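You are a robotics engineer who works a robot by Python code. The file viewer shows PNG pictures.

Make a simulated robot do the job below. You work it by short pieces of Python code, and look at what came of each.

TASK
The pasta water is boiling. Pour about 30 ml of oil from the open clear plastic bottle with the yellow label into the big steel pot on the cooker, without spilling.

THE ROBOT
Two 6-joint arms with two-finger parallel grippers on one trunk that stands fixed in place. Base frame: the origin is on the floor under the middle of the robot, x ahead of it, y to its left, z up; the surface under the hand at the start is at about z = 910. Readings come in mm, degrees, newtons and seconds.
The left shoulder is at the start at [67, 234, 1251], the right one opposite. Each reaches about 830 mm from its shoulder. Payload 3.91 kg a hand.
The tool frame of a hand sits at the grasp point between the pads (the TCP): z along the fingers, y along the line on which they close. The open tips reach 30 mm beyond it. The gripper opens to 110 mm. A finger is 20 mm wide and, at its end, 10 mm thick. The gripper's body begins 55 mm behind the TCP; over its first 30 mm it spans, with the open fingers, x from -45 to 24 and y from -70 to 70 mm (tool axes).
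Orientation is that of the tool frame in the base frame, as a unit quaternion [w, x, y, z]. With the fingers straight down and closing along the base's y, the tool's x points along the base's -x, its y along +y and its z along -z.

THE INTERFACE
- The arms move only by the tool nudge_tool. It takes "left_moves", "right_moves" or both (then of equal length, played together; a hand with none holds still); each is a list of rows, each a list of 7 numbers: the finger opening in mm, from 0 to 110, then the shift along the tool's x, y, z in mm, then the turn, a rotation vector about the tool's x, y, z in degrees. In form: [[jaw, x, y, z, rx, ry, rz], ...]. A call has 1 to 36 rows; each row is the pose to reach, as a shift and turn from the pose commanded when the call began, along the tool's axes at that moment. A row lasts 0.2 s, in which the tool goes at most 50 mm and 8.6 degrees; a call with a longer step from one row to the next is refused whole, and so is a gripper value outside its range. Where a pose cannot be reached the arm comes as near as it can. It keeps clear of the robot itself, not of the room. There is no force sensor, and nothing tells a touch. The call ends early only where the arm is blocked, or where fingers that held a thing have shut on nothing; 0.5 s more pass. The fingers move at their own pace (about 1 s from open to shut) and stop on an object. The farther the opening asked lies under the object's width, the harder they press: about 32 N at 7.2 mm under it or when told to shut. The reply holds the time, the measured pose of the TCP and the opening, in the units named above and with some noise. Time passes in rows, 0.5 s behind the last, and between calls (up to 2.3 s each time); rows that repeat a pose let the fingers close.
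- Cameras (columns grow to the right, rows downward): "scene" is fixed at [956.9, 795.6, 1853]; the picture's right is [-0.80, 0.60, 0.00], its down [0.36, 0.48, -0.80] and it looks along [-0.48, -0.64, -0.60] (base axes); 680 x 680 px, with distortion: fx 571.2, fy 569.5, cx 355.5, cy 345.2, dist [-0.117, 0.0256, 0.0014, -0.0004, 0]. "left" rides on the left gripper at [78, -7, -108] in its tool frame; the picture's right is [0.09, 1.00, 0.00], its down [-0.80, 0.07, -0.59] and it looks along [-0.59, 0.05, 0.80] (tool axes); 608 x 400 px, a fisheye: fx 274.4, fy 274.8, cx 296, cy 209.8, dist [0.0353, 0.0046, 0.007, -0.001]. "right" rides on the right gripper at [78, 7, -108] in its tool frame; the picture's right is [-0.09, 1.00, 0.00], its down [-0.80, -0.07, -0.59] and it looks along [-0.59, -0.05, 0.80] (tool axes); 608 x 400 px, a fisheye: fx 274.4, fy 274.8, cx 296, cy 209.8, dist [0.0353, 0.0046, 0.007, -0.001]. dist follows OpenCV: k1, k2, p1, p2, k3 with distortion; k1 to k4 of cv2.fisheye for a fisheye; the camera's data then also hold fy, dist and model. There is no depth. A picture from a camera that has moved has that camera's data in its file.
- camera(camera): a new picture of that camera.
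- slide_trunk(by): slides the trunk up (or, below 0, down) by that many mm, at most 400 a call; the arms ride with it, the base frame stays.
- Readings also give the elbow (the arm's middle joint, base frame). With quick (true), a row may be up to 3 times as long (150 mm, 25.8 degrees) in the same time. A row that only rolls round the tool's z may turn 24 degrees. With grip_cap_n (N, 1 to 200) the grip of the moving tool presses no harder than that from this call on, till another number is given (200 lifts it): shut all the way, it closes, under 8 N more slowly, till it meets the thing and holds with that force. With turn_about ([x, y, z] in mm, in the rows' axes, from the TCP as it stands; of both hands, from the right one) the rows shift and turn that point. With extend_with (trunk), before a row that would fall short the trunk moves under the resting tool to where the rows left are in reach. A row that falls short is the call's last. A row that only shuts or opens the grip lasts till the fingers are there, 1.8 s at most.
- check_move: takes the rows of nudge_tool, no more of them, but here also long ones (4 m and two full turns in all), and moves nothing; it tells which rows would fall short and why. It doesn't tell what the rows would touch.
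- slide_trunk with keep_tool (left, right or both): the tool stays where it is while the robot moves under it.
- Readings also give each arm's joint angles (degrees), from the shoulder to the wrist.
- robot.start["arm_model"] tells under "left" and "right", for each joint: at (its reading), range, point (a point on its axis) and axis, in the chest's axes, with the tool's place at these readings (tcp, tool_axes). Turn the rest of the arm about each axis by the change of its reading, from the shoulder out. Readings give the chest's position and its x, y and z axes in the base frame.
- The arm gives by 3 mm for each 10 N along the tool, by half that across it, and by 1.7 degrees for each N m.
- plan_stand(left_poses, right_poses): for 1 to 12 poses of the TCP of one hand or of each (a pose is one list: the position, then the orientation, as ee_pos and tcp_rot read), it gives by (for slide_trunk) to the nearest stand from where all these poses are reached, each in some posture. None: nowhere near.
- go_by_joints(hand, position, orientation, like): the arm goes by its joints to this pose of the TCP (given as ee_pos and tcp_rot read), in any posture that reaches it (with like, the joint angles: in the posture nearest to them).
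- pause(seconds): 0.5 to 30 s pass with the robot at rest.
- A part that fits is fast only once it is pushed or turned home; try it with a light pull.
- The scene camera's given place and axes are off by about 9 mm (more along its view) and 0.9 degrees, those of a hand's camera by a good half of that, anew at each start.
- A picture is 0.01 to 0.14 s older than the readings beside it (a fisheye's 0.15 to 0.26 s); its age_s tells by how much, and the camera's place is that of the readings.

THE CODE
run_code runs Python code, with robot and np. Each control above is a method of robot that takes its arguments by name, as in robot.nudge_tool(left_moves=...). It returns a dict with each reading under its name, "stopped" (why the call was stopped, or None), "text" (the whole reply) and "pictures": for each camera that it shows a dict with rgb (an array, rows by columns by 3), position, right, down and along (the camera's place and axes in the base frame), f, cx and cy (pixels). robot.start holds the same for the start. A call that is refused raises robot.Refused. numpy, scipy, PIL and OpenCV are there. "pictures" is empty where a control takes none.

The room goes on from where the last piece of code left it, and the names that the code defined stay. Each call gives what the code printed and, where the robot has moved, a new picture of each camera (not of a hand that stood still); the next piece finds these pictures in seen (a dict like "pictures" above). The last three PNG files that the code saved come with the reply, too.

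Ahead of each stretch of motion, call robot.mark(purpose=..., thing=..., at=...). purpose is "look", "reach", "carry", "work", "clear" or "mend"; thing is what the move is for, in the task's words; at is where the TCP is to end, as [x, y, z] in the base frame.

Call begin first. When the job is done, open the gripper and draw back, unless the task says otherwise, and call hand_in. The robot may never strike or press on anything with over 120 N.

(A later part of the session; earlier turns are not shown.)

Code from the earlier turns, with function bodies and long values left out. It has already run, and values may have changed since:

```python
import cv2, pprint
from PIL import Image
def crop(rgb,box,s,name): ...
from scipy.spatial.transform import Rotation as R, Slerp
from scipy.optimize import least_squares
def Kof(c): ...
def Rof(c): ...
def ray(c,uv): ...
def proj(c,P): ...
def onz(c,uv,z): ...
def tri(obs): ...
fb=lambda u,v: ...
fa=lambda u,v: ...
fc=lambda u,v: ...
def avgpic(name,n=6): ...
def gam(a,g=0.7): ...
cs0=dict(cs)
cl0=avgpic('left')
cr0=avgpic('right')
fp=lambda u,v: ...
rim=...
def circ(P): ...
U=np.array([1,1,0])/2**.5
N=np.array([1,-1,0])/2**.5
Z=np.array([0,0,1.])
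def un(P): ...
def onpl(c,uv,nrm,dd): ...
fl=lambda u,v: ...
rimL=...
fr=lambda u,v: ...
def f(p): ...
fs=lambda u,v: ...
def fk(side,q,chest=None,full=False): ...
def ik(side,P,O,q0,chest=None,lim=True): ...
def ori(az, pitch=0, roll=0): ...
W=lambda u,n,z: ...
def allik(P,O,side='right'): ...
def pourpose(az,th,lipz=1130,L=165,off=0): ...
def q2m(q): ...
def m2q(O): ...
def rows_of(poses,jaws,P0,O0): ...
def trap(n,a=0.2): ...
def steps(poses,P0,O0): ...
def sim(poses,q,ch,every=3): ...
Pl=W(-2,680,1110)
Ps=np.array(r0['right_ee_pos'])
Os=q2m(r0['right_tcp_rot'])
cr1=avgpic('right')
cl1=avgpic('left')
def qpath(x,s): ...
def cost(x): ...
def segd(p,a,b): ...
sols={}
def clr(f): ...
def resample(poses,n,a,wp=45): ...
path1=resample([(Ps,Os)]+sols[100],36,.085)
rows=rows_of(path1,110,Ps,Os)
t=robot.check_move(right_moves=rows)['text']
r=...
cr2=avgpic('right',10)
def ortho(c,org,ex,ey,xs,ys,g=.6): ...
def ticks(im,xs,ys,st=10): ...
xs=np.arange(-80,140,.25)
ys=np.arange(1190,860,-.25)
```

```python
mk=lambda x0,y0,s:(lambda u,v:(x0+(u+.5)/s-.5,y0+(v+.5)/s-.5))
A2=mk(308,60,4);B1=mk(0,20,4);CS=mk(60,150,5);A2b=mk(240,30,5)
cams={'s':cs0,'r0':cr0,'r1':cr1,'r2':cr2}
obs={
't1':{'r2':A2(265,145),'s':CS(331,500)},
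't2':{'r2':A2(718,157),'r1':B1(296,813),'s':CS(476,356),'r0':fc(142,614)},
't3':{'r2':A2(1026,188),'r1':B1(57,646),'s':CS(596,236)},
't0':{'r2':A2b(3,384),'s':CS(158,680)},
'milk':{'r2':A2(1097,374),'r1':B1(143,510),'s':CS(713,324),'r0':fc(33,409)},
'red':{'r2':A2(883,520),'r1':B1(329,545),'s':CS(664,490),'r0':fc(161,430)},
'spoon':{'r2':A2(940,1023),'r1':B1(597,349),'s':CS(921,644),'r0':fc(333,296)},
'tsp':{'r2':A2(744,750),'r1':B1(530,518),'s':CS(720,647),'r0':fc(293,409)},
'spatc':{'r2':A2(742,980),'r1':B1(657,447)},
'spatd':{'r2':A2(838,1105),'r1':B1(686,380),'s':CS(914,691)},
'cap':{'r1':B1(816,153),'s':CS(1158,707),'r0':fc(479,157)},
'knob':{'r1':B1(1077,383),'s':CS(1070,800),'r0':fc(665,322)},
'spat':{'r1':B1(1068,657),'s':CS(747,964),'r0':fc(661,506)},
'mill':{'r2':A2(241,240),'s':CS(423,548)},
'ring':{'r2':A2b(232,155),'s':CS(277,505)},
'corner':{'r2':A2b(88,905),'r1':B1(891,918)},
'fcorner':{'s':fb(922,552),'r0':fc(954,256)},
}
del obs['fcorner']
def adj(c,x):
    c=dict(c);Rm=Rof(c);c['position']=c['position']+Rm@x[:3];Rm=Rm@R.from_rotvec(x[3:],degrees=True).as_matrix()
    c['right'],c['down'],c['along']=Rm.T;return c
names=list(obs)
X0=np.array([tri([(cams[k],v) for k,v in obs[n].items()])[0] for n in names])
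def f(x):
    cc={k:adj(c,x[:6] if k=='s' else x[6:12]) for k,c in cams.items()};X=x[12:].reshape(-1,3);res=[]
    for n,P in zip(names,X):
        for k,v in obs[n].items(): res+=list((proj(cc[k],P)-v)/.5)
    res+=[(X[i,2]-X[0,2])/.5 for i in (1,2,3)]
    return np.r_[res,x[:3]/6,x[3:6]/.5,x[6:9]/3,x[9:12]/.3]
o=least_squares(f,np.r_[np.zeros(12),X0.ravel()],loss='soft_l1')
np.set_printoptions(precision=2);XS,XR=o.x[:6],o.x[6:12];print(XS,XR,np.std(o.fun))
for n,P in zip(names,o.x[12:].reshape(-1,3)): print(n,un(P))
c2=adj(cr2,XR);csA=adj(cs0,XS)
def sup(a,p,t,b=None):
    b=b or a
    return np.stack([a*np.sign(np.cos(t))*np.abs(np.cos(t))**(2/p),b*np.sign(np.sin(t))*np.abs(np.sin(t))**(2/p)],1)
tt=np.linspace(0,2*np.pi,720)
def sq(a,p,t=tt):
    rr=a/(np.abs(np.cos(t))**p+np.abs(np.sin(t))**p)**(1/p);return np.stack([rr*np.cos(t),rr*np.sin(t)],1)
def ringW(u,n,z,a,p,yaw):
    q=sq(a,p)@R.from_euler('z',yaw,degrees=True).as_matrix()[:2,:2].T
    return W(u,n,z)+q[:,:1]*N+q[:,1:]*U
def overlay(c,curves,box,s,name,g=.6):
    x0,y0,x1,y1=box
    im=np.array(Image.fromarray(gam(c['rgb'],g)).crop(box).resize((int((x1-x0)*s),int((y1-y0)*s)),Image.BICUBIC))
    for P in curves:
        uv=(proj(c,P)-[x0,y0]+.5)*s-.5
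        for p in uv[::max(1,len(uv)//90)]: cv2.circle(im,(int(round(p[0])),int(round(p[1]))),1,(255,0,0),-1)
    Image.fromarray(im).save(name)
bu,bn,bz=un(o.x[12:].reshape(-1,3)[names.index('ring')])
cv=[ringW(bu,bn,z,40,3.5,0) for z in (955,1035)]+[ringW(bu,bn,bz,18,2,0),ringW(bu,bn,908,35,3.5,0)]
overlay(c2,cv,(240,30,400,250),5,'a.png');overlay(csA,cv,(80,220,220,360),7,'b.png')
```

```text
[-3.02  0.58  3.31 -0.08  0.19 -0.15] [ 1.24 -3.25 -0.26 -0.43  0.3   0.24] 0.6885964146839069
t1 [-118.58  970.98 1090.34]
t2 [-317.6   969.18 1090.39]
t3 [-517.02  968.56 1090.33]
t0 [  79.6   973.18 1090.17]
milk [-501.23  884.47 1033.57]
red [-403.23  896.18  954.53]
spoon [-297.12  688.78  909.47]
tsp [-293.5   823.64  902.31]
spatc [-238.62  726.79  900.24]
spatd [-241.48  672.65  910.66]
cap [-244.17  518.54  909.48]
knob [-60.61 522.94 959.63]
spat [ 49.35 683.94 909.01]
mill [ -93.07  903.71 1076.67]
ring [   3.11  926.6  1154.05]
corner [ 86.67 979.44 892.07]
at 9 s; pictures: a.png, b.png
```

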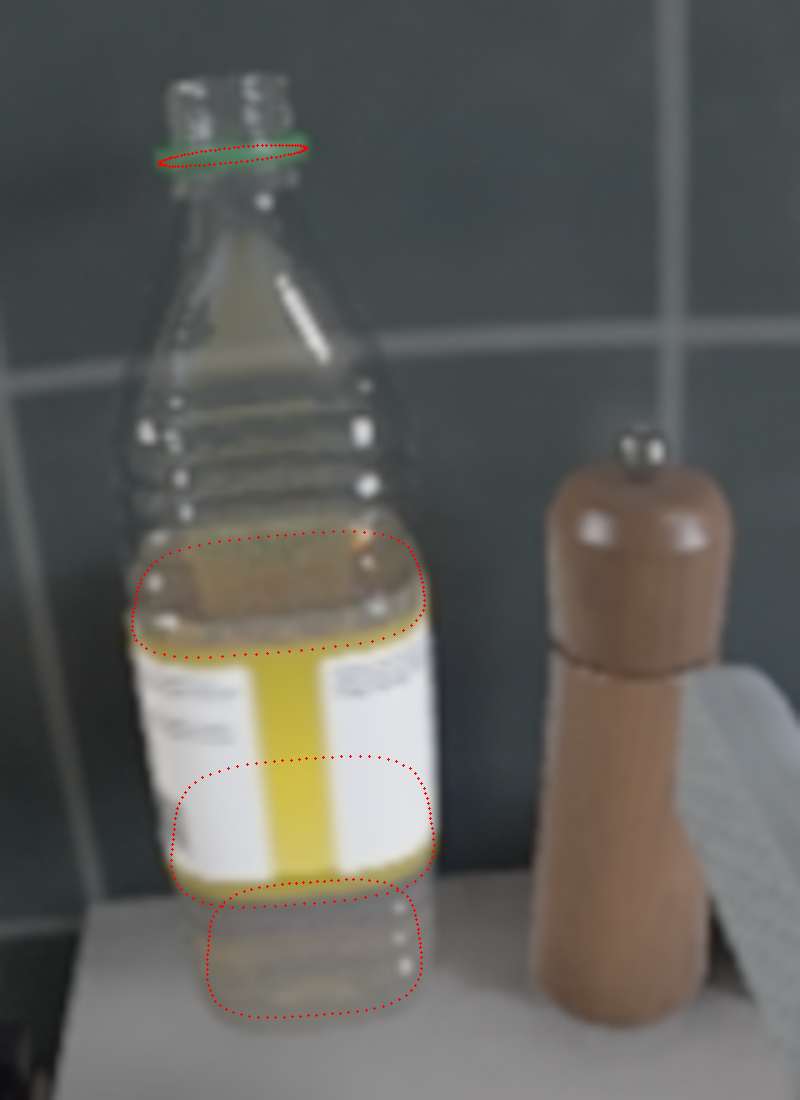

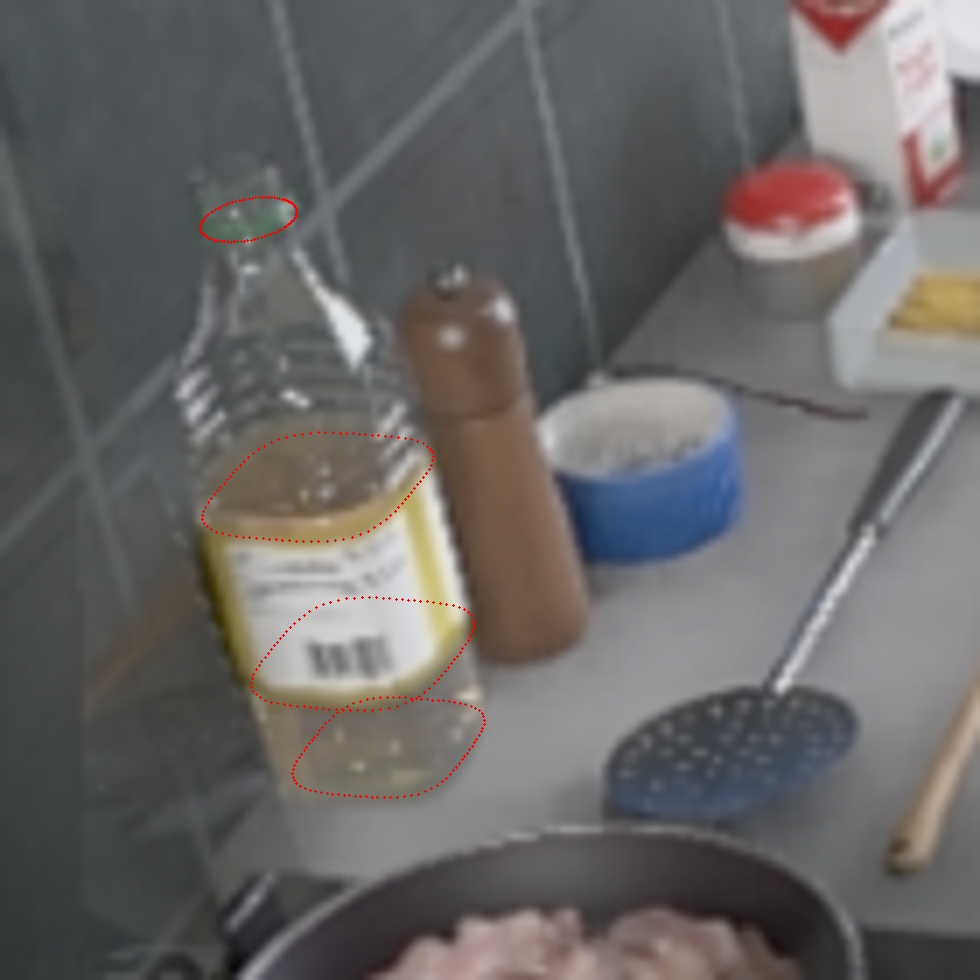

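```python
np.set_printoptions(precision=1)
Pc=W(-2.3,680.4,1110.2);Oc=ori(-45)
def go(poses,jaw,**kw):
    global Pc,Oc,r
    r=robot.nudge_tool(right_moves=rows_of(poses,jaw,Pc,Oc),**kw)
    Pc,Oc=poses[-1]
    return r
def rep():
    print('t',r['time'],'stop',r['stopped'],'tcp un',un(np.array(r['right_ee_pos'])),'err',np.array(r['right_ee_pos'])-Pc,R.from_matrix(Oc.T@q2m(r['right_tcp_rot'])).as_rotvec(degrees=True),'jaw',r['right_opening'],'q',r['right_joint angles'],'el',un(np.array(r['right_elbow'])),'chest',r['chest position'])
def line(P,O,n,a=.3):
    sl=Slerp([0,1],R.from_matrix([Oc,O]));return [(Pc+(P-Pc)*s,sl(min(s,1)).as_matrix()) for s in trap(n,a)]
go(line(W(3.5,840,1040),ori(-45),9),list(np.linspace(107,100,3))+[100]*6);rep()
cr3=avgpic('right',10);c3=adj(cr3,XR)
cv=[ringW(3.5,927.5,z,41,3,0) for z in (957,1039)]
Pm,Om=np.array(r['right_ee_pos']),q2m(r['right_tcp_rot']);h=r['right_opening']/2
for sg in (-1,1):
    cv.append(Pm+np.array([[x,sg*h,z] for x in (-10,10) for z in np.arange(-30,31,2.5)])@Om.T)
overlay(c3,cv,(130,0,470,290),3.5,'a.png')
```

```text
t 12.2 stop None tcp un [   1.5  840.4 1040.5] err [-1.1 -1.7  0.5] [-0.1 -0.  -0. ] jaw 99.9 q [11.5, 34.7, 0.0, 79.2, 126.6, 41.8, 86.8] el [-183.2  423.5 1047.9] chest [4.4, -0.6, 1323.8]
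at 12 s; pictures: scene, right, a.png
```

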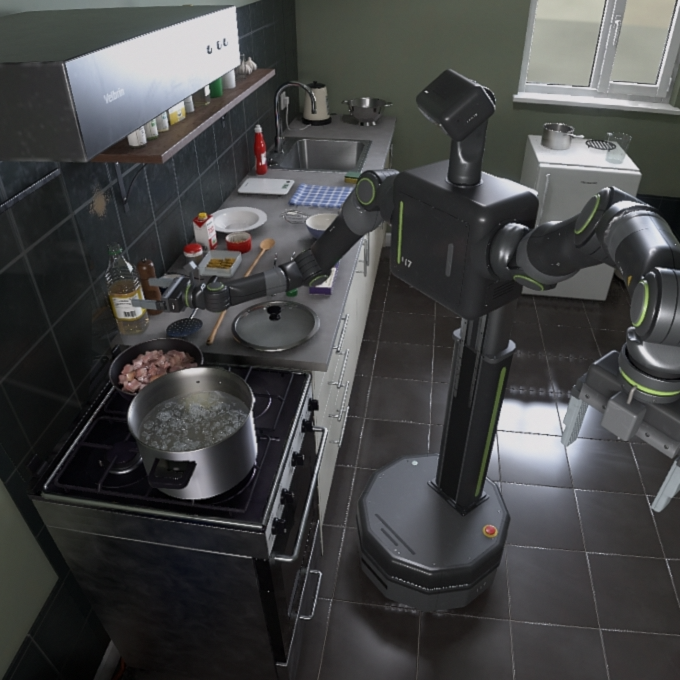

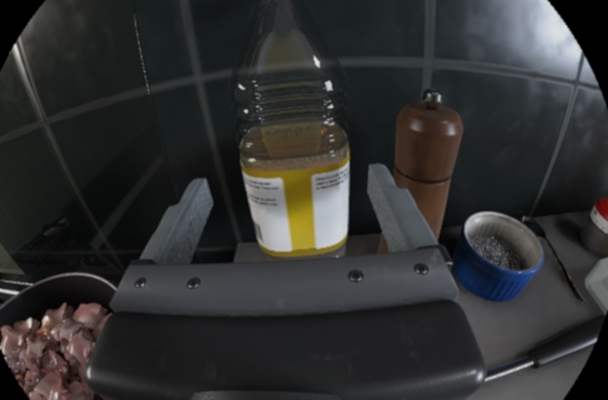

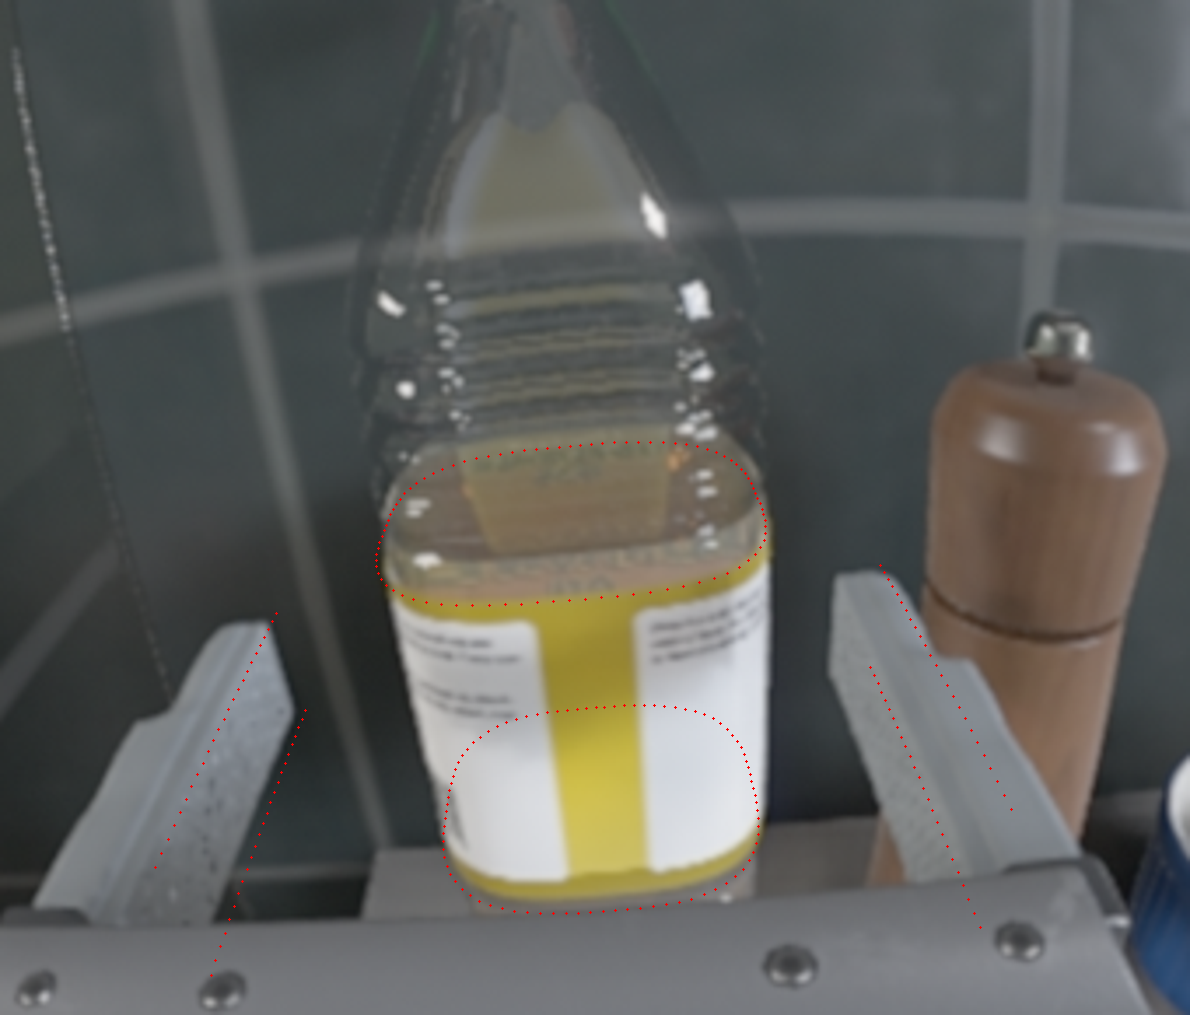

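```python
crop(gam(cr3['rgb'],.6),(160,140,430,280),5,'a.png')
cs3=avgpic('scene',6)
crop(gam(cs3['rgb'],.6),(100,260,230,340),9,'b.png')
crop(gam(cr3['rgb'],.6),(0,0,608,400),2.2,'c.png')
P3,O3=Pm.copy(),Om.copy()
```

```text
at 12 s; pictures: a.png, b.png, c.png
```

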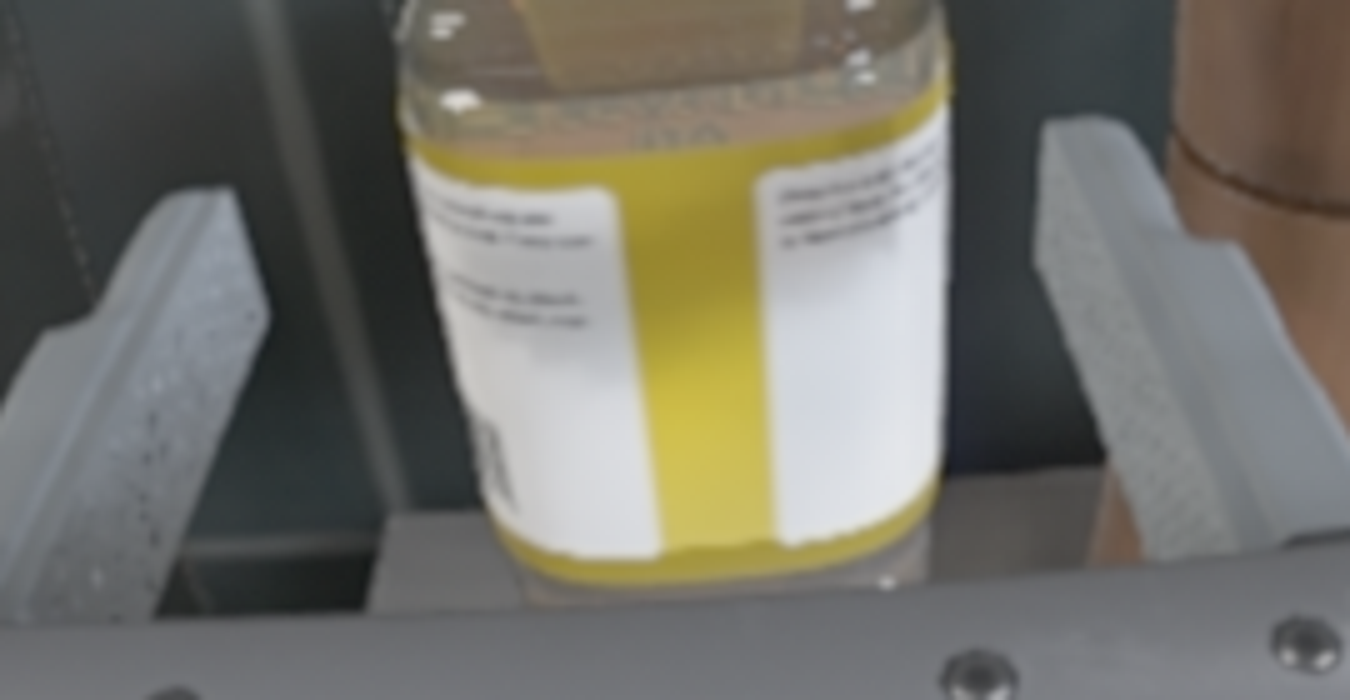

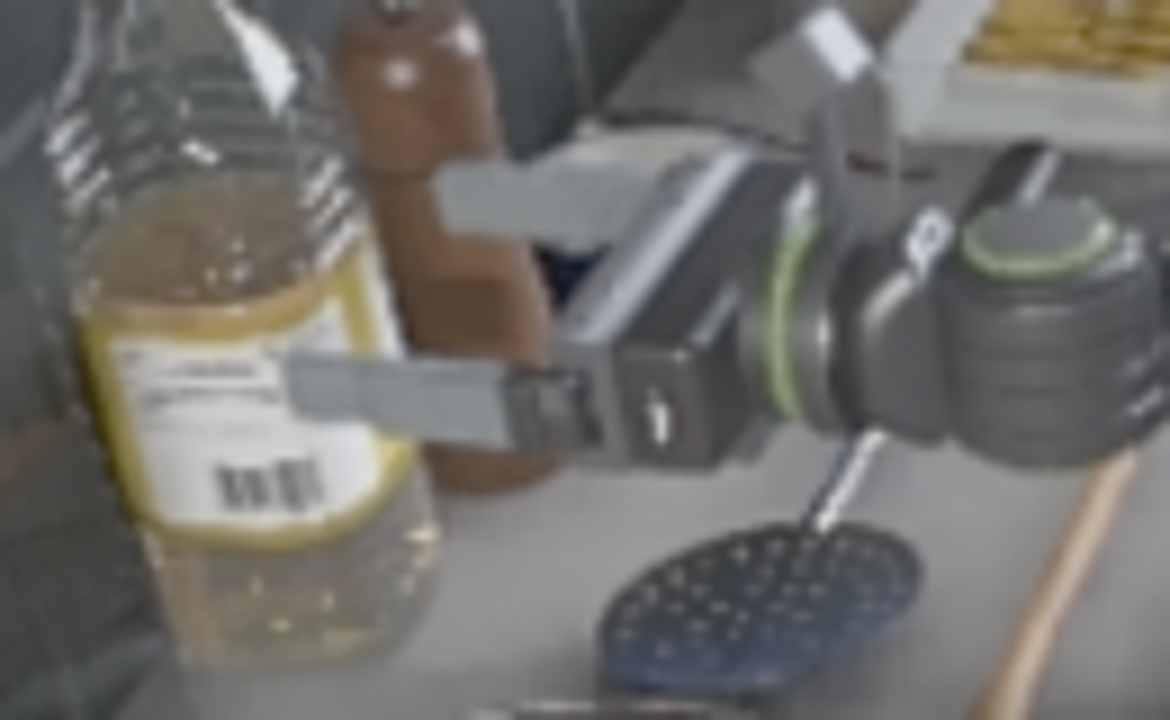

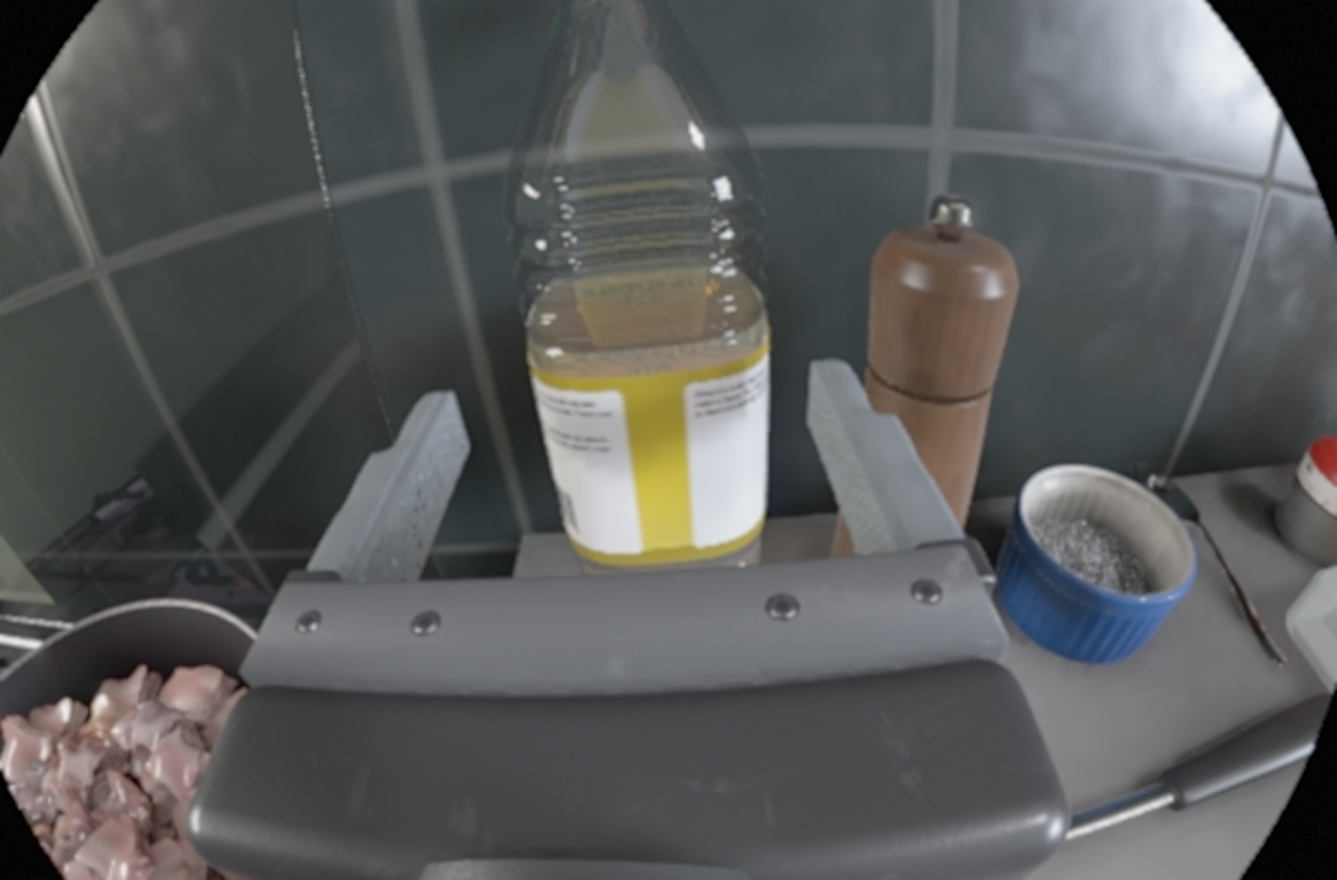

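```python
A3=mk(160,140,5);B3=mk(100,260,9);C3=mk(0,0,1337/608)
cams['r3']=cr3
obs['t0']['r3']=C3(435,172);obs['t1']['r3']=C3(942,139);obs['t2']['r3']=C3(1269,184)
obs['mill']['r3']=C3(951,213);obs['tsp']['r3']=C3(1284,665);obs['corner']['r3']=A3(387,515)
obs['labT']={'r3':A3(686,154),'r2':A2b(286,644),'r1':B1(829,852)}
obs['labT'].pop('r1')
obs['labB']={'r3':A3(722,580),'r2':A2b(305,896)}
names=list(obs)
X0=np.array([tri([(cams[k],v) for k,v in obs[n].items()])[0] for n in names])
def f(x):
    cc={k:adj(c,x[:6] if k=='s' else x[6:12]) for k,c in cams.items()};X=x[15:].reshape(-1,3);res=[]
    for n,P in zip(names,X):
        for k,v in obs[n].items(): res+=list((proj(cc[k],P)-v)/.5)
    res+=[(X[i,2]-X[0,2])/.5 for i in (1,2,3)]
    w,h,t=10+x[12],50+x[13],30+x[14]
    for p,v in [((w,-h,t),A3(230,186)),((-w,-h,t),A3(271,312)),((w,h,t),A3(1043,121)),((-w,h,t),A3(1036,258))]: res+=list((proj(cc['r3'],P3+O3@p)-v)/.5)
    for p,v in [((0,-h-5,t),B3(288,385)),((0,h+5,t),B3(440,197))]: res+=list((proj(cc['s'],P3+O3@p)-v)/.7)
    return np.r_[res,x[:3]/6,x[3:6]/.6,x[6:9]/5,x[9:12]/.4,x[12:15]/[1,.7,1]]
o=least_squares(f,np.r_[XS,XR,0,0,0,X0.ravel()],loss='soft_l1')
np.set_printoptions(precision=2);XS,XR=o.x[:6],o.x[6:12];print(XS,XR,o.x[12:15],np.std(o.fun));print(o.fun[-27:])
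for n,P in zip(names,o.x[15:].reshape(-1,3)): print(n,un(P))
c2=adj(cr2,XR);c3=adj(cr3,XR);csA=adj(cs0,XS);print('cam in tool',O3.T@(c3['position']-P3))
# fit label edges
top=[A3(*p) for p in [(403,112),(425,138),(480,155),(560,160),(686,154),(800,135),(880,114),(925,90),(946,62)]]
bot=[A3(*p) for p in [(497,540),(540,574),(620,586),(722,580),(820,565),(890,540),(930,510)]]
tops=[fa(*p) for p in [(215,528),(260,534),(320,536),(360,527),(400,497),(425,468)]]
bots=[fa(*p) for p in [(255,690),(300,705),(360,708),(410,690),(450,655)]]
def sres(P,u,n,a,p,yaw):
    q=np.stack([P@N-n,P@U-u],1)@R.from_euler('z',yaw,degrees=True).as_matrix()[:2,:2]
    return (np.abs(q[:,0])**p+np.abs(q[:,1])**p)**(1/p)-a
def sil(c,uv,u,n,a,p,yaw):
    d=ray(c,uv);P=c['position']+np.outer(np.arange(60,1900,.5),d);return sres(P,u,n,a,p,yaw).min()
def f(x):
    g=x[:5]
    return np.r_[sres(onz(c3,top,x[5]),*g),sres(onz(c3,bot,x[6]),*g),.3*sres(onz(csA,tops,x[5]),*g),.3*sres(onz(csA,bots,x[6]),*g),[2*sil(c3,A3(*p),*g) for p in [(418,220),(470,450),(949,200),(942,430)]],[sil(c2,A2b(*p),*g) for p in [(138,700),(158,830),(433,680),(439,800)]]]
o2=least_squares(f,[2,927,41,3,0,1039,957]);print(o2.x,o2.fun)
```

```text
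[ 4.02 -2.8   8.18  0.07  0.22  0.05] [  6.3   -1.32 -11.53   0.06   0.24   0.13] [-0.17  0.34 -0.46] 0.8716201456011267
[ 1.03  0.15 -0.09  0.85  0.38 -0.3  -0.15 -0.58 -0.4   0.01  0.15 -0.21
  0.67 -0.47  1.36  0.12  0.36  0.08  1.26 -0.26 -2.31  0.15  0.59  0.33
 -0.17  0.48 -0.46]
t1 [-123.11  957.85 1100.33]
t2 [-318.6   955.39 1100.42]
t3 [-517.93  956.86 1100.3 ]
t0 [  75.23  961.12 1100.25]
milk [-503.93  874.52 1042.63]
red [-405.14  885.35  964.63]
spoon [-300.33  680.21  917.85]
tsp [-295.07  812.11  914.86]
spatc [-242.07  717.77  909.03]
spatd [-245.21  664.13  918.8 ]
cap [-247.75  509.29  917.6 ]
knob [-63.19 513.49 968.26]
spat [ 46.2  673.51 918.27]
mill [ -97.5   893.31 1085.7 ]
ring [  -2.    916.01 1161.82]
corner [ 81.02 968.73 902.7 ]
labT [  -4.52  886.97 1039.87]
labB [ -3.61 885.97 959.39]
cam in tool [  86.74   12.57 -116.59]
[  -2.21  919.99   42.05    2.72    2.44 1045.15  966.82] [-1.12 -0.42 -0.23  0.03  0.94 -0.16 -0.1  -0.1  -0.28  0.43  0.72 -0.34
 -0.77 -0.69  0.09  1.07 -0.56 -0.74 -0.03  0.34  0.12  0.64 -0.53  0.29
  0.93  0.2   0.32 -0.53 -0.24  0.01  0.05  0.98  1.43 -0.44  0.1 ]
at 12 s; pictures: none, as the robot has not moved
```

```python
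def adj2(c,x,k):
    c=adj(c,x);c['f']=c['f']*(1+k[0]/100);c['fy']=c['fy']*(1+k[0]/100);c['cx']=c['cx']+k[1];c['cy']=c['cy']+k[2];return c
rk=['r0','r1','r2']
def mkc(x):
    cc={k:(adj2(c,x[:6],x[18:21]) if k=='s' else adj2(c,x[6:12],x[15:18])) for k,c in cams.items()}
    for i,k in enumerate(rk): cc[k]=adj(cc[k],x[21+6*i:27+6*i])
    return cc
def f(x,ks):
    cc=mkc(x);X=x[46:].reshape(-1,3);res=[]
    for n,P in zip(names,X):
        for k,v in obs[n].items(): res+=list((proj(cc[k],P)-v)/.5)
    res+=[(X[i,2]-X[0,2])/.3 for i in (1,2,3)]+list((X[3]-2*X[0]+X[1])/.5)+list((X[0]-2*X[1]+X[2])/.5)
    w,h,t=10+x[12],50+x[13],30+x[14]
    for p,v in [((w,-h,t),A3(230,186)),((-w,-h,t),A3(271,312)),((w,h,t),A3(1043,121)),((-w,h,t),A3(1036,258))]: res+=list((proj(cc['r3'],P3+O3@p)-v)/.5)
    for p,v in [((0,-h-5,t),B3(288,385)),((0,h+5,t),B3(440,197))]: res+=list((proj(cc['s'],P3+O3@p)-v)/.7)
    g=x[39:44];zt,zb=x[44:46]
    lab=np.r_[sres(onz(cc['r3'],top,zt),*g),sres(onz(cc['r3'],bot,zb),*g),.3*sres(onz(cc['s'],tops,zt),*g),.3*sres(onz(cc['s'],bots,zb),*g),[2*sil(cc['r3'],A3(*p),*g) for p in [(418,220),(470,450),(949,200),(942,430)]],[sil(cc['r2'],A2b(*p),*g) for p in [(138,700),(158,830),(433,680),(439,800)]],sres(onz(cc['r2'],[obs['labT']['r2']],zt),*g)*.5,sres(onz(cc['r2'],[obs['labB']['r2']],zb),*g)*.5]
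    return np.r_[res,lab/.7,x[:3]/7,x[3:6]/.6,x[6:9]/[4,4,6],x[9:12]/.4,x[12:15]/[1,1.2,1.5],x[15:18]/ks,x[18:21]/ks,x[21:39]/np.tile([1.5,1.5,1.5,.2,.2,.2],3)]
for ks in [np.array([.01,.3,.3]),np.array([1,2,2.])]:
    o3=least_squares(f,np.r_[XS,XR,np.zeros(27),o2.x,o.x[15:]],args=(ks,),max_nfev=12);x=o3.x
    print('cost',o3.cost,x[:21],'bottle',x[39:46]);cc=mkc(x);print('cam in tool',O3.T@(cc['r3']['position']-P3))
    for n,P in zip(names,x[46:].reshape(-1,3)):
        if n in('t0','t1','ring','mill','tsp'): print(n,un(P))
```

```text
cost 32.159883137439216 [  3.63  -2.15   5.46   0.14   0.22  -0.05   6.73  -2.3  -10.55  -0.11
   0.13   0.08  -0.18   0.27   0.33  -0.     0.04   0.03   0.     0.
   0.  ] bottle [  -2.24  920.91   42.05    2.72    2.56 1045.06  966.59]
cam in tool [  86.91   13.02 -115.21]
t1 [-123.91  961.38 1099.91]
t0 [  75.    962.22 1099.92]
tsp [-298.21  814.78  912.75]
mill [ -98.49  896.51 1085.07]
ring [  -2.38  918.11 1162.67]
cost 31.676459270403733 [  4.43  -1.56   2.85   0.17   0.15  -0.06   6.82  -2.26 -10.28  -0.16
   0.26   0.09  -0.2    0.16   0.22   0.     0.83   0.26   0.38  -0.06
   0.04] bottle [  -2.22  920.72   41.96    2.72    2.49 1045.03  966.72]
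cam in tool [  86.7    13.09 -115.02]
t1 [-123.65  961.2  1099.8 ]
t0 [  74.91  962.02 1099.8 ]
tsp [-297.59  814.74  912.96]
mill [ -98.29  896.4  1084.97]
ring [  -2.36  917.96 1162.45]
at 12 s; pictures: none, as the robot has not moved
```

```python
np.set_printoptions(precision=1)
XS,XR,KR,KS=x[:6].copy(),x[6:12].copy(),x[15:18].copy(),x[18:21].copy()
aR=lambda c:adj2(c,XR,KR);aS=lambda c:adj2(c,XS,KS)
Pg=W(0,919,1017);Og=ori(-43.5)
robot.mark(purpose='reach',thing='oil bottle with the yellow label',at=Pg.round().tolist())
p0=un(Pc);ps=[]
for s in trap(8,.3):
    e=1-(1-s)**3
    ps.append((W(p0[0]+(0-p0[0])*e,p0[1]+(919-p0[1])*s,p0[2]+(1017-p0[2])*(1-(1-s)**1.5)),ori(-45+1.5*s)))
go(ps,100);rep()
if r['stopped'] is None and abs(np.array(r['right_ee_pos'])@U+2.2)<2.5:
    go([(Pg,Og)]*3,0,grip_cap_n=24);rep()
cr4=avgpic('right',10);P4,O4=np.array(r['right_ee_pos']),q2m(r['right_tcp_rot'])
crop(gam(cr4['rgb'],.6),(130,0,470,290),3.5,'a.png')
```

```text
t 14.2 stop None tcp un [  -2.2  918.6 1018.1] err [-1.8 -1.3  1.1] [0.1 0.1 0.1] jaw 99.9 q [23.7, 36.0, 0.0, 52.0, 108.3, 28.7, 108.3] el [-138.2  470.7 1075.8] chest [4.9, -0.7, 1323.8]
t 15.7 stop None tcp un [  -2.2  919.  1017.7] err [-1.5 -1.6  0.7] [0.3 0.1 0. ] jaw 76.9 q [23.8, 36.1, 0.0, 51.7, 108.1, 28.5, 108.5] el [-134.4  472.8 1081.7] chest [4.8, -0.4, 1323.8]
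at 16 s; pictures: scene, right, a.png
```

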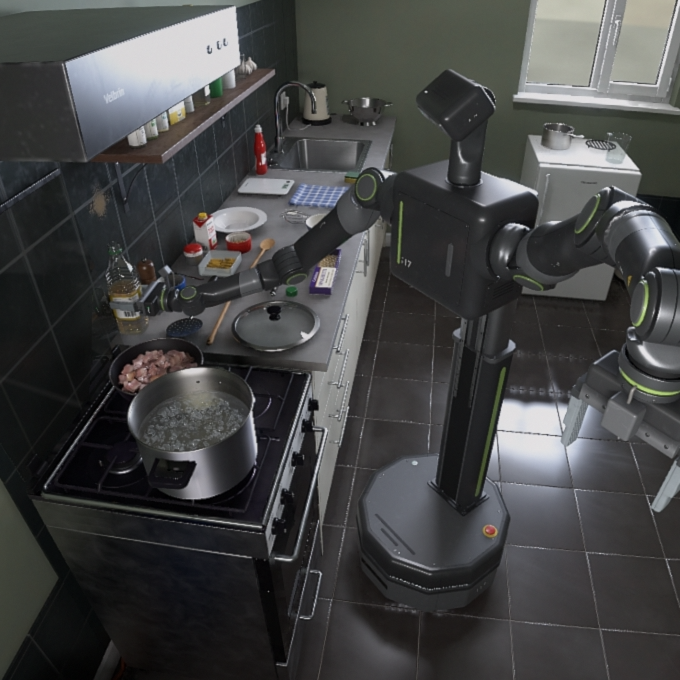

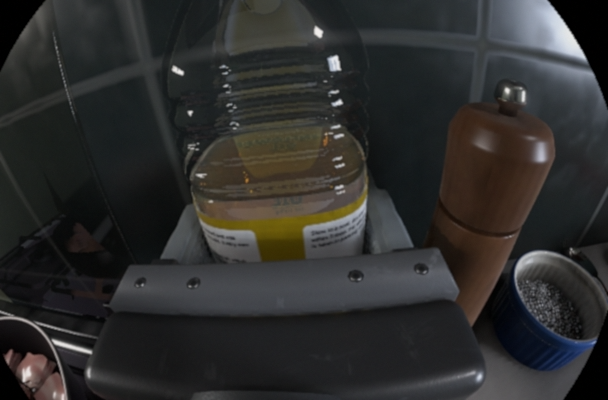

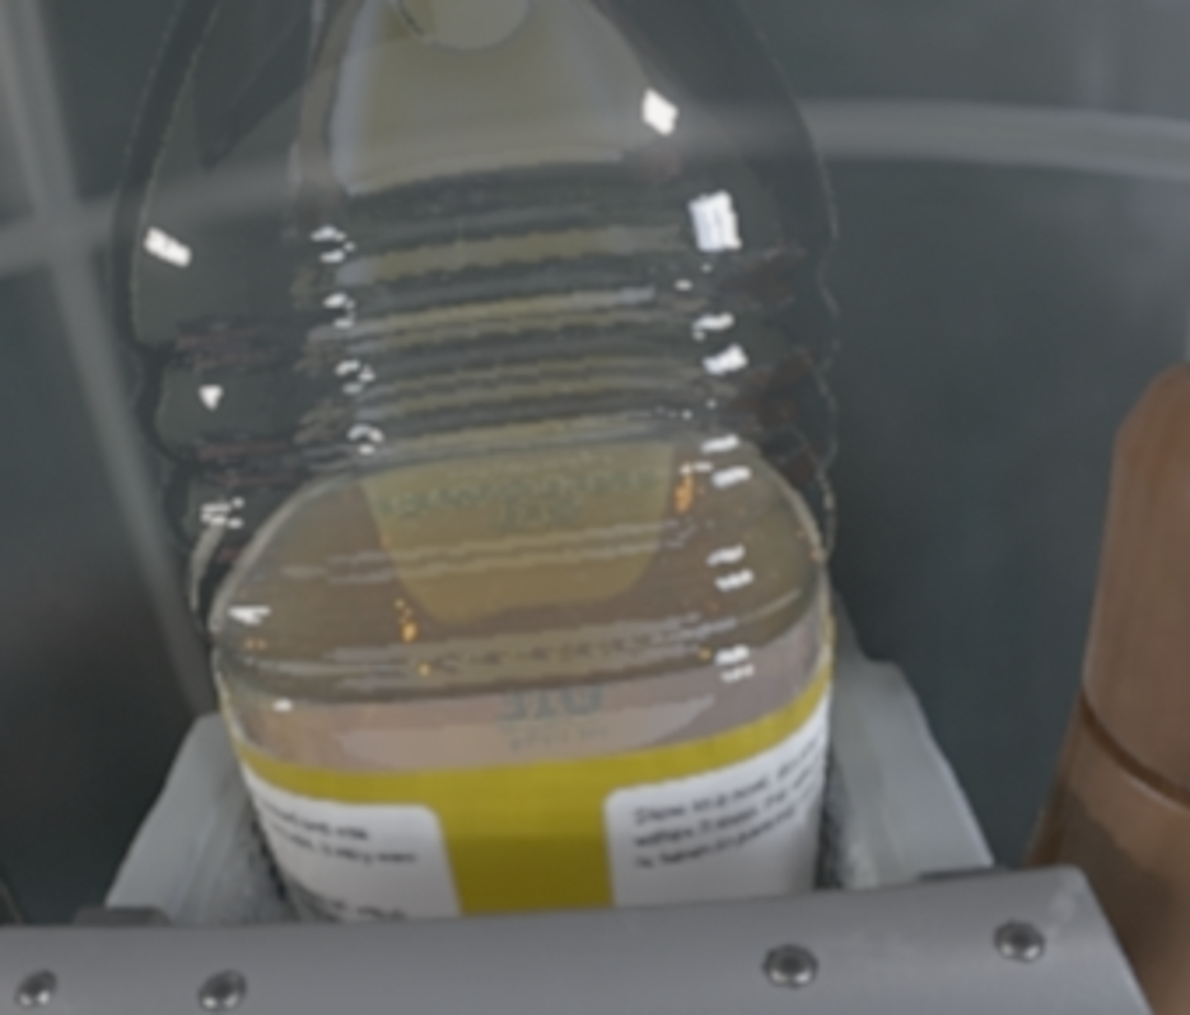

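```python
c2=cc['r2'];c3=cc['r3'];c4=aR(cr4)
def tocam(c,P,O):
    c=dict(c);c['position']=O.T@(c['position']-P)
    for k in('right','down','along'): c[k]=O.T@c[k]
    return c
ct=tocam(c4,P4,O4);print(ct['position'],Rof(ct).round(4).tolist())
xs=np.arange(-60,60,.2);ys=np.arange(1190,1020,-.2)
Image.fromarray(np.hstack([ticks(ortho(c,W(-2.2,919.5,0),-U,Z,xs,ys,.5),xs,ys) for c in (c2,c3,c4)])).save('a.png')
a=np.clip((cr4['rgb']-15)/110,0,1)*255
crop(gam(a,.8),(170,100,390,270),6,'b.png')
```

```text
[  85.    14.2 -114.5] [[-0.088, -0.7982, -0.596], [0.9961, -0.0752, -0.0463], [-0.0079, -0.5977, 0.8017]]
at 16 s; pictures: a.png, b.png
```

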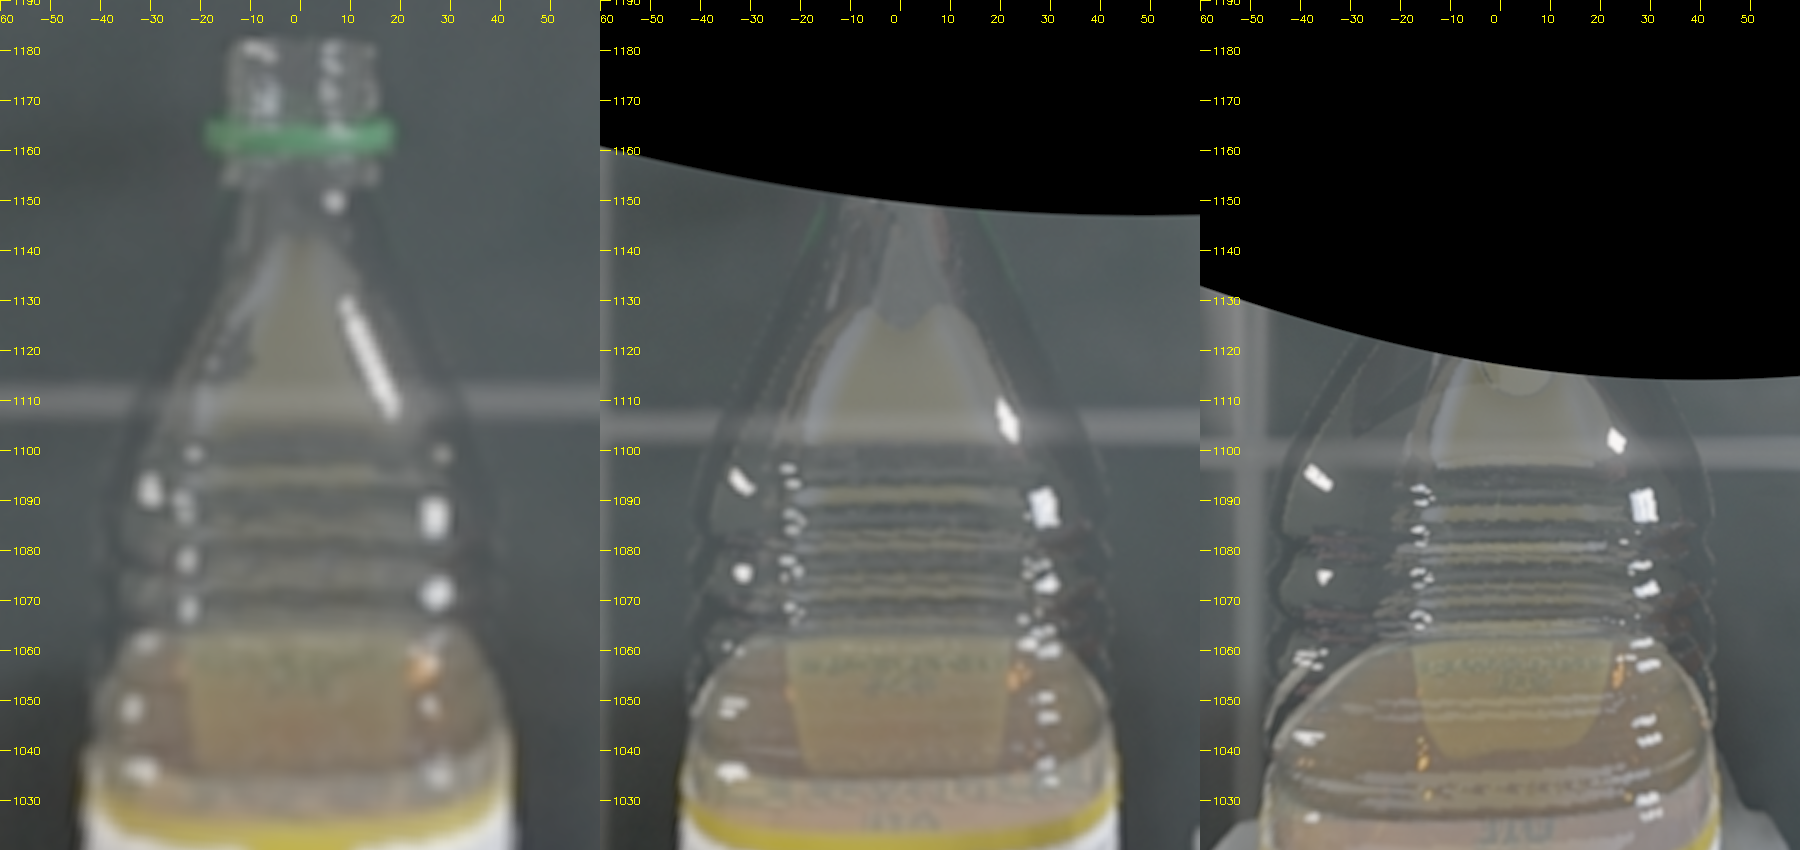

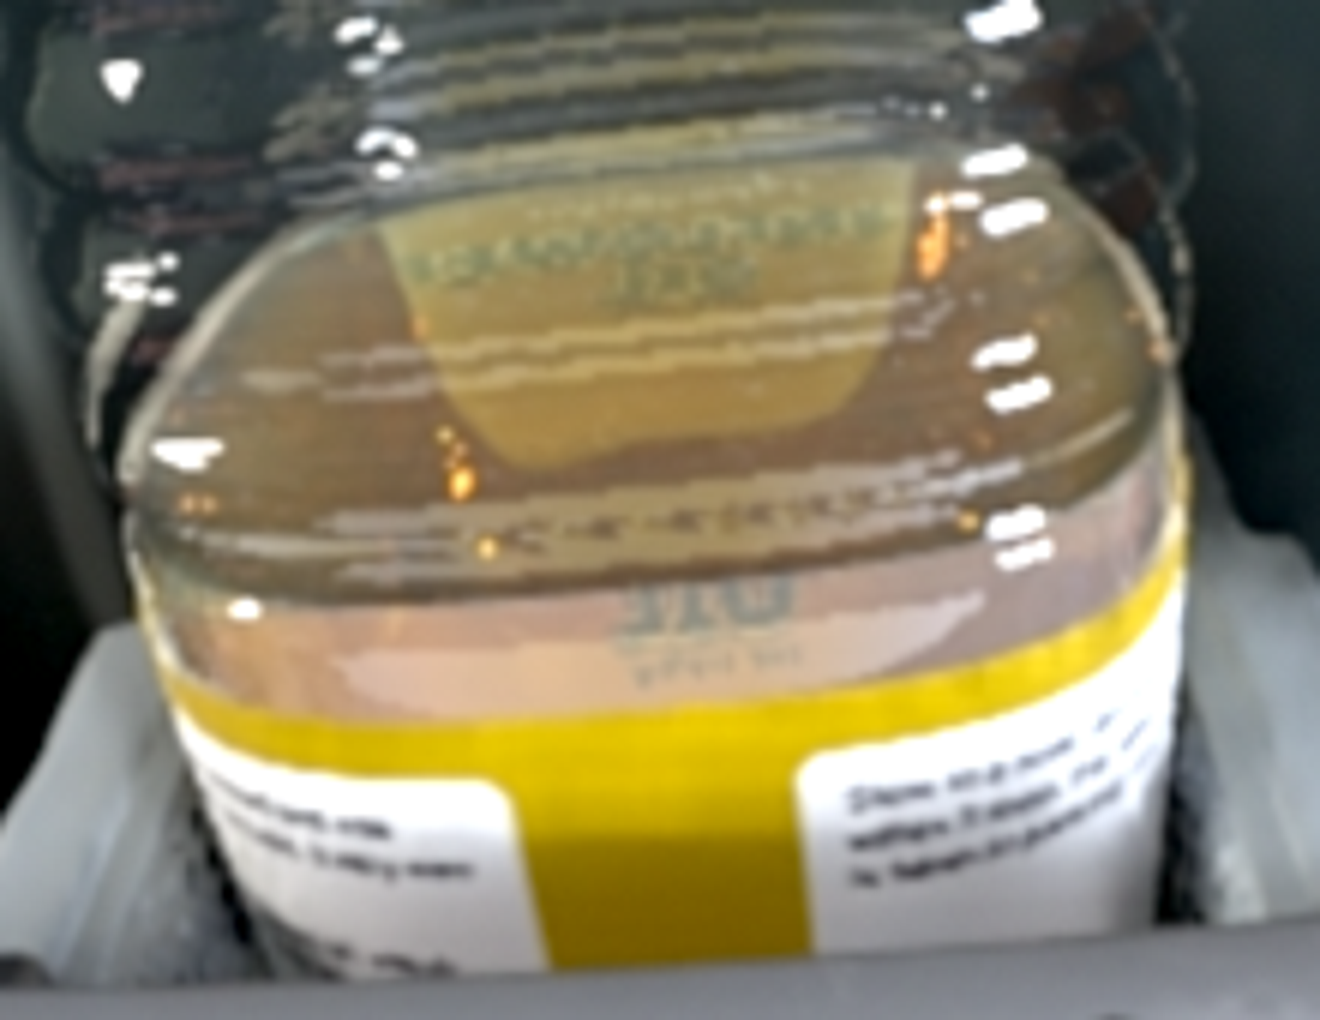

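```python
B4=mk(170,100,6)
near=[B4(*p) for p in [(135,520),(170,565),(240,597),(330,605),(450,601),(600,588),(750,572),(880,552),(980,530),(1080,492),(1140,440)]]
far=[B4(*p) for p in [(1150,310),(1100,230),(1030,172),(900,153),(780,157),(640,170),(500,191),(380,216),(290,255),(200,345),(140,430)]]
labt=[B4(*p) for p in [(165,670),(230,705),(330,722),(450,723),(600,712),(750,699),(900,676),(1030,645),(1120,603),(1165,555)]]
def f(x):
    u,n,yaw,p,al,zl,aL,zL=x
    return np.r_[sres(onz(c4,near,zl),u,n,al,p,yaw),.5*sres(onz(c4,far,zl),u,n,al,p,yaw),sres(onz(c4,labt,zL),u,n,aL,p,yaw),(n-920)/1.5]
o4=least_squares(f,[-2,920,2,2.7,40,1052,41,1045]);np.set_printoptions(precision=2);print(o4.x,o4.fun)
# bottle model, h above the bottom
Z0=909.;HT=1017.7-Z0
prof=np.array([(1,26),(4,33),(10,37.5),(18,39),(55,39),(58,39.8),(136,39.8),(146,39.3),(176,39),(181,39),(191,36.7),(201,32.7),(211,27.7),(221,22.3),(231,17.3),(241,13),(246,12),(273,12)])
hh=np.arange(1.5,273,1.);yy=np.arange(-41,41,.1)+.05
aa=np.interp(hh,*prof.T);pp=np.interp(hh,[0,185,240],[o4.x[3],o4.x[3],2])
WID=2*np.maximum(0,aa[:,None]**pp[:,None]-np.abs(yy)[None]**pp[:,None])**(1/pp[:,None])*.1/1000
def vol(th,lev): # lev: height of the surface above the TCP; +y is the upper side
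    t=np.radians(th);zz=(hh[:,None]-HT)*np.cos(t)+yy[None]*np.sin(t)
    return (WID*np.clip((lev-zz)/max(abs(np.cos(t)),.1)+.5,0,1)).sum()
from scipy.optimize import brentq
def level(th,V): return brentq(lambda l:vol(th,l)-V,-120,170)
def lipz(th): t=np.radians(th);return (273-HT)*np.cos(t)-12*np.sin(t)
V0=vol(0,o4.x[5]-1017.7);print('cap',WID.sum(),'V0',V0,'per mm',vol(0,35)-vol(0,34))
for th in [50,60,65,70,72,74,76,77,78,79,80,81,82,84]:
    l=level(th,V0);print(th,round(l,2),'head',round(l-lipz(th),2),'excess',round(V0-vol(th,lipz(th)),1),'ml/mm',round(vol(th,l+.5)-vol(th,l-.5),2))
# pot again
csA=aS(cs0)
rimL1=np.array([fl(*p) for p in [(10,230),(80,258),(150,305),(220,375),(280,470),(318,560),(325,640),(300,695),(240,711),(170,692),(90,640),(20,560)]])
def f(p):
    A=np.r_[onz(csA,rim,p[3]),onz(cl0,rimL,p[3]),onz(cl1,rimL1,p[3])]
    return np.hypot(A[:,0]-p[0],A[:,1]-p[1])-p[2]
rr=least_squares(f,[710,-90,130,1050]);print(rr.x,np.std(rr.fun));POT=np.array([rr.x[0],rr.x[1],rr.x[3]])
np.set_printoptions(precision=1)
```

```text
[  -3.28  919.9     3.55    3.21   36.51 1050.27   38.8  1043.09] [ 0.46 -0.02  0.15  0.   -0.1  -0.09 -0.18 -0.4  -0.37 -0.15  0.04  0.81
  0.74  0.8  -0.12 -0.56 -0.57 -0.91 -0.3   0.08  0.42  0.97 -0.04 -0.11
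 -0.09 -0.01  0.01  0.14 -0.12  0.03  0.16  0.02 -0.07]
cap 1168.6561902727549 V0 768.6154648901686 per mm 5.571547388395629
50 21.28 head -75.14 excess -393.6 ml/mm 8.57
60 17.1 head -54.66 excess -386.2 ml/mm 10.35
65 15.17 head -43.4 excess -363.8 ml/mm 11.57
70 13.51 head -31.41 excess -321.4 ml/mm 13.06
72 12.98 head -26.38 excess -295.7 ml/mm 13.85
74 12.57 head -21.18 excess -262.5 ml/mm 14.79
76 12.28 head -15.82 excess -218.8 ml/mm 15.66
77 12.17 head -13.1 excess -191.6 ml/mm 15.99
78 12.06 head -10.36 excess -160.3 ml/mm 16.3
79 11.97 head -7.6 excess -123.3 ml/mm 16.58
80 11.87 head -4.84 excess -81.1 ml/mm 16.83
81 11.77 head -2.08 excess -35.8 ml/mm 17.14
82 11.63 head 0.65 excess 11.4 ml/mm 17.54
84 11.3 head 6.06 excess 108.1 ml/mm 17.9
[ 708.61  -63.89  125.18 1074.5 ] 2.731147378739584
at 16 s; pictures: none, as the robot has not moved
```

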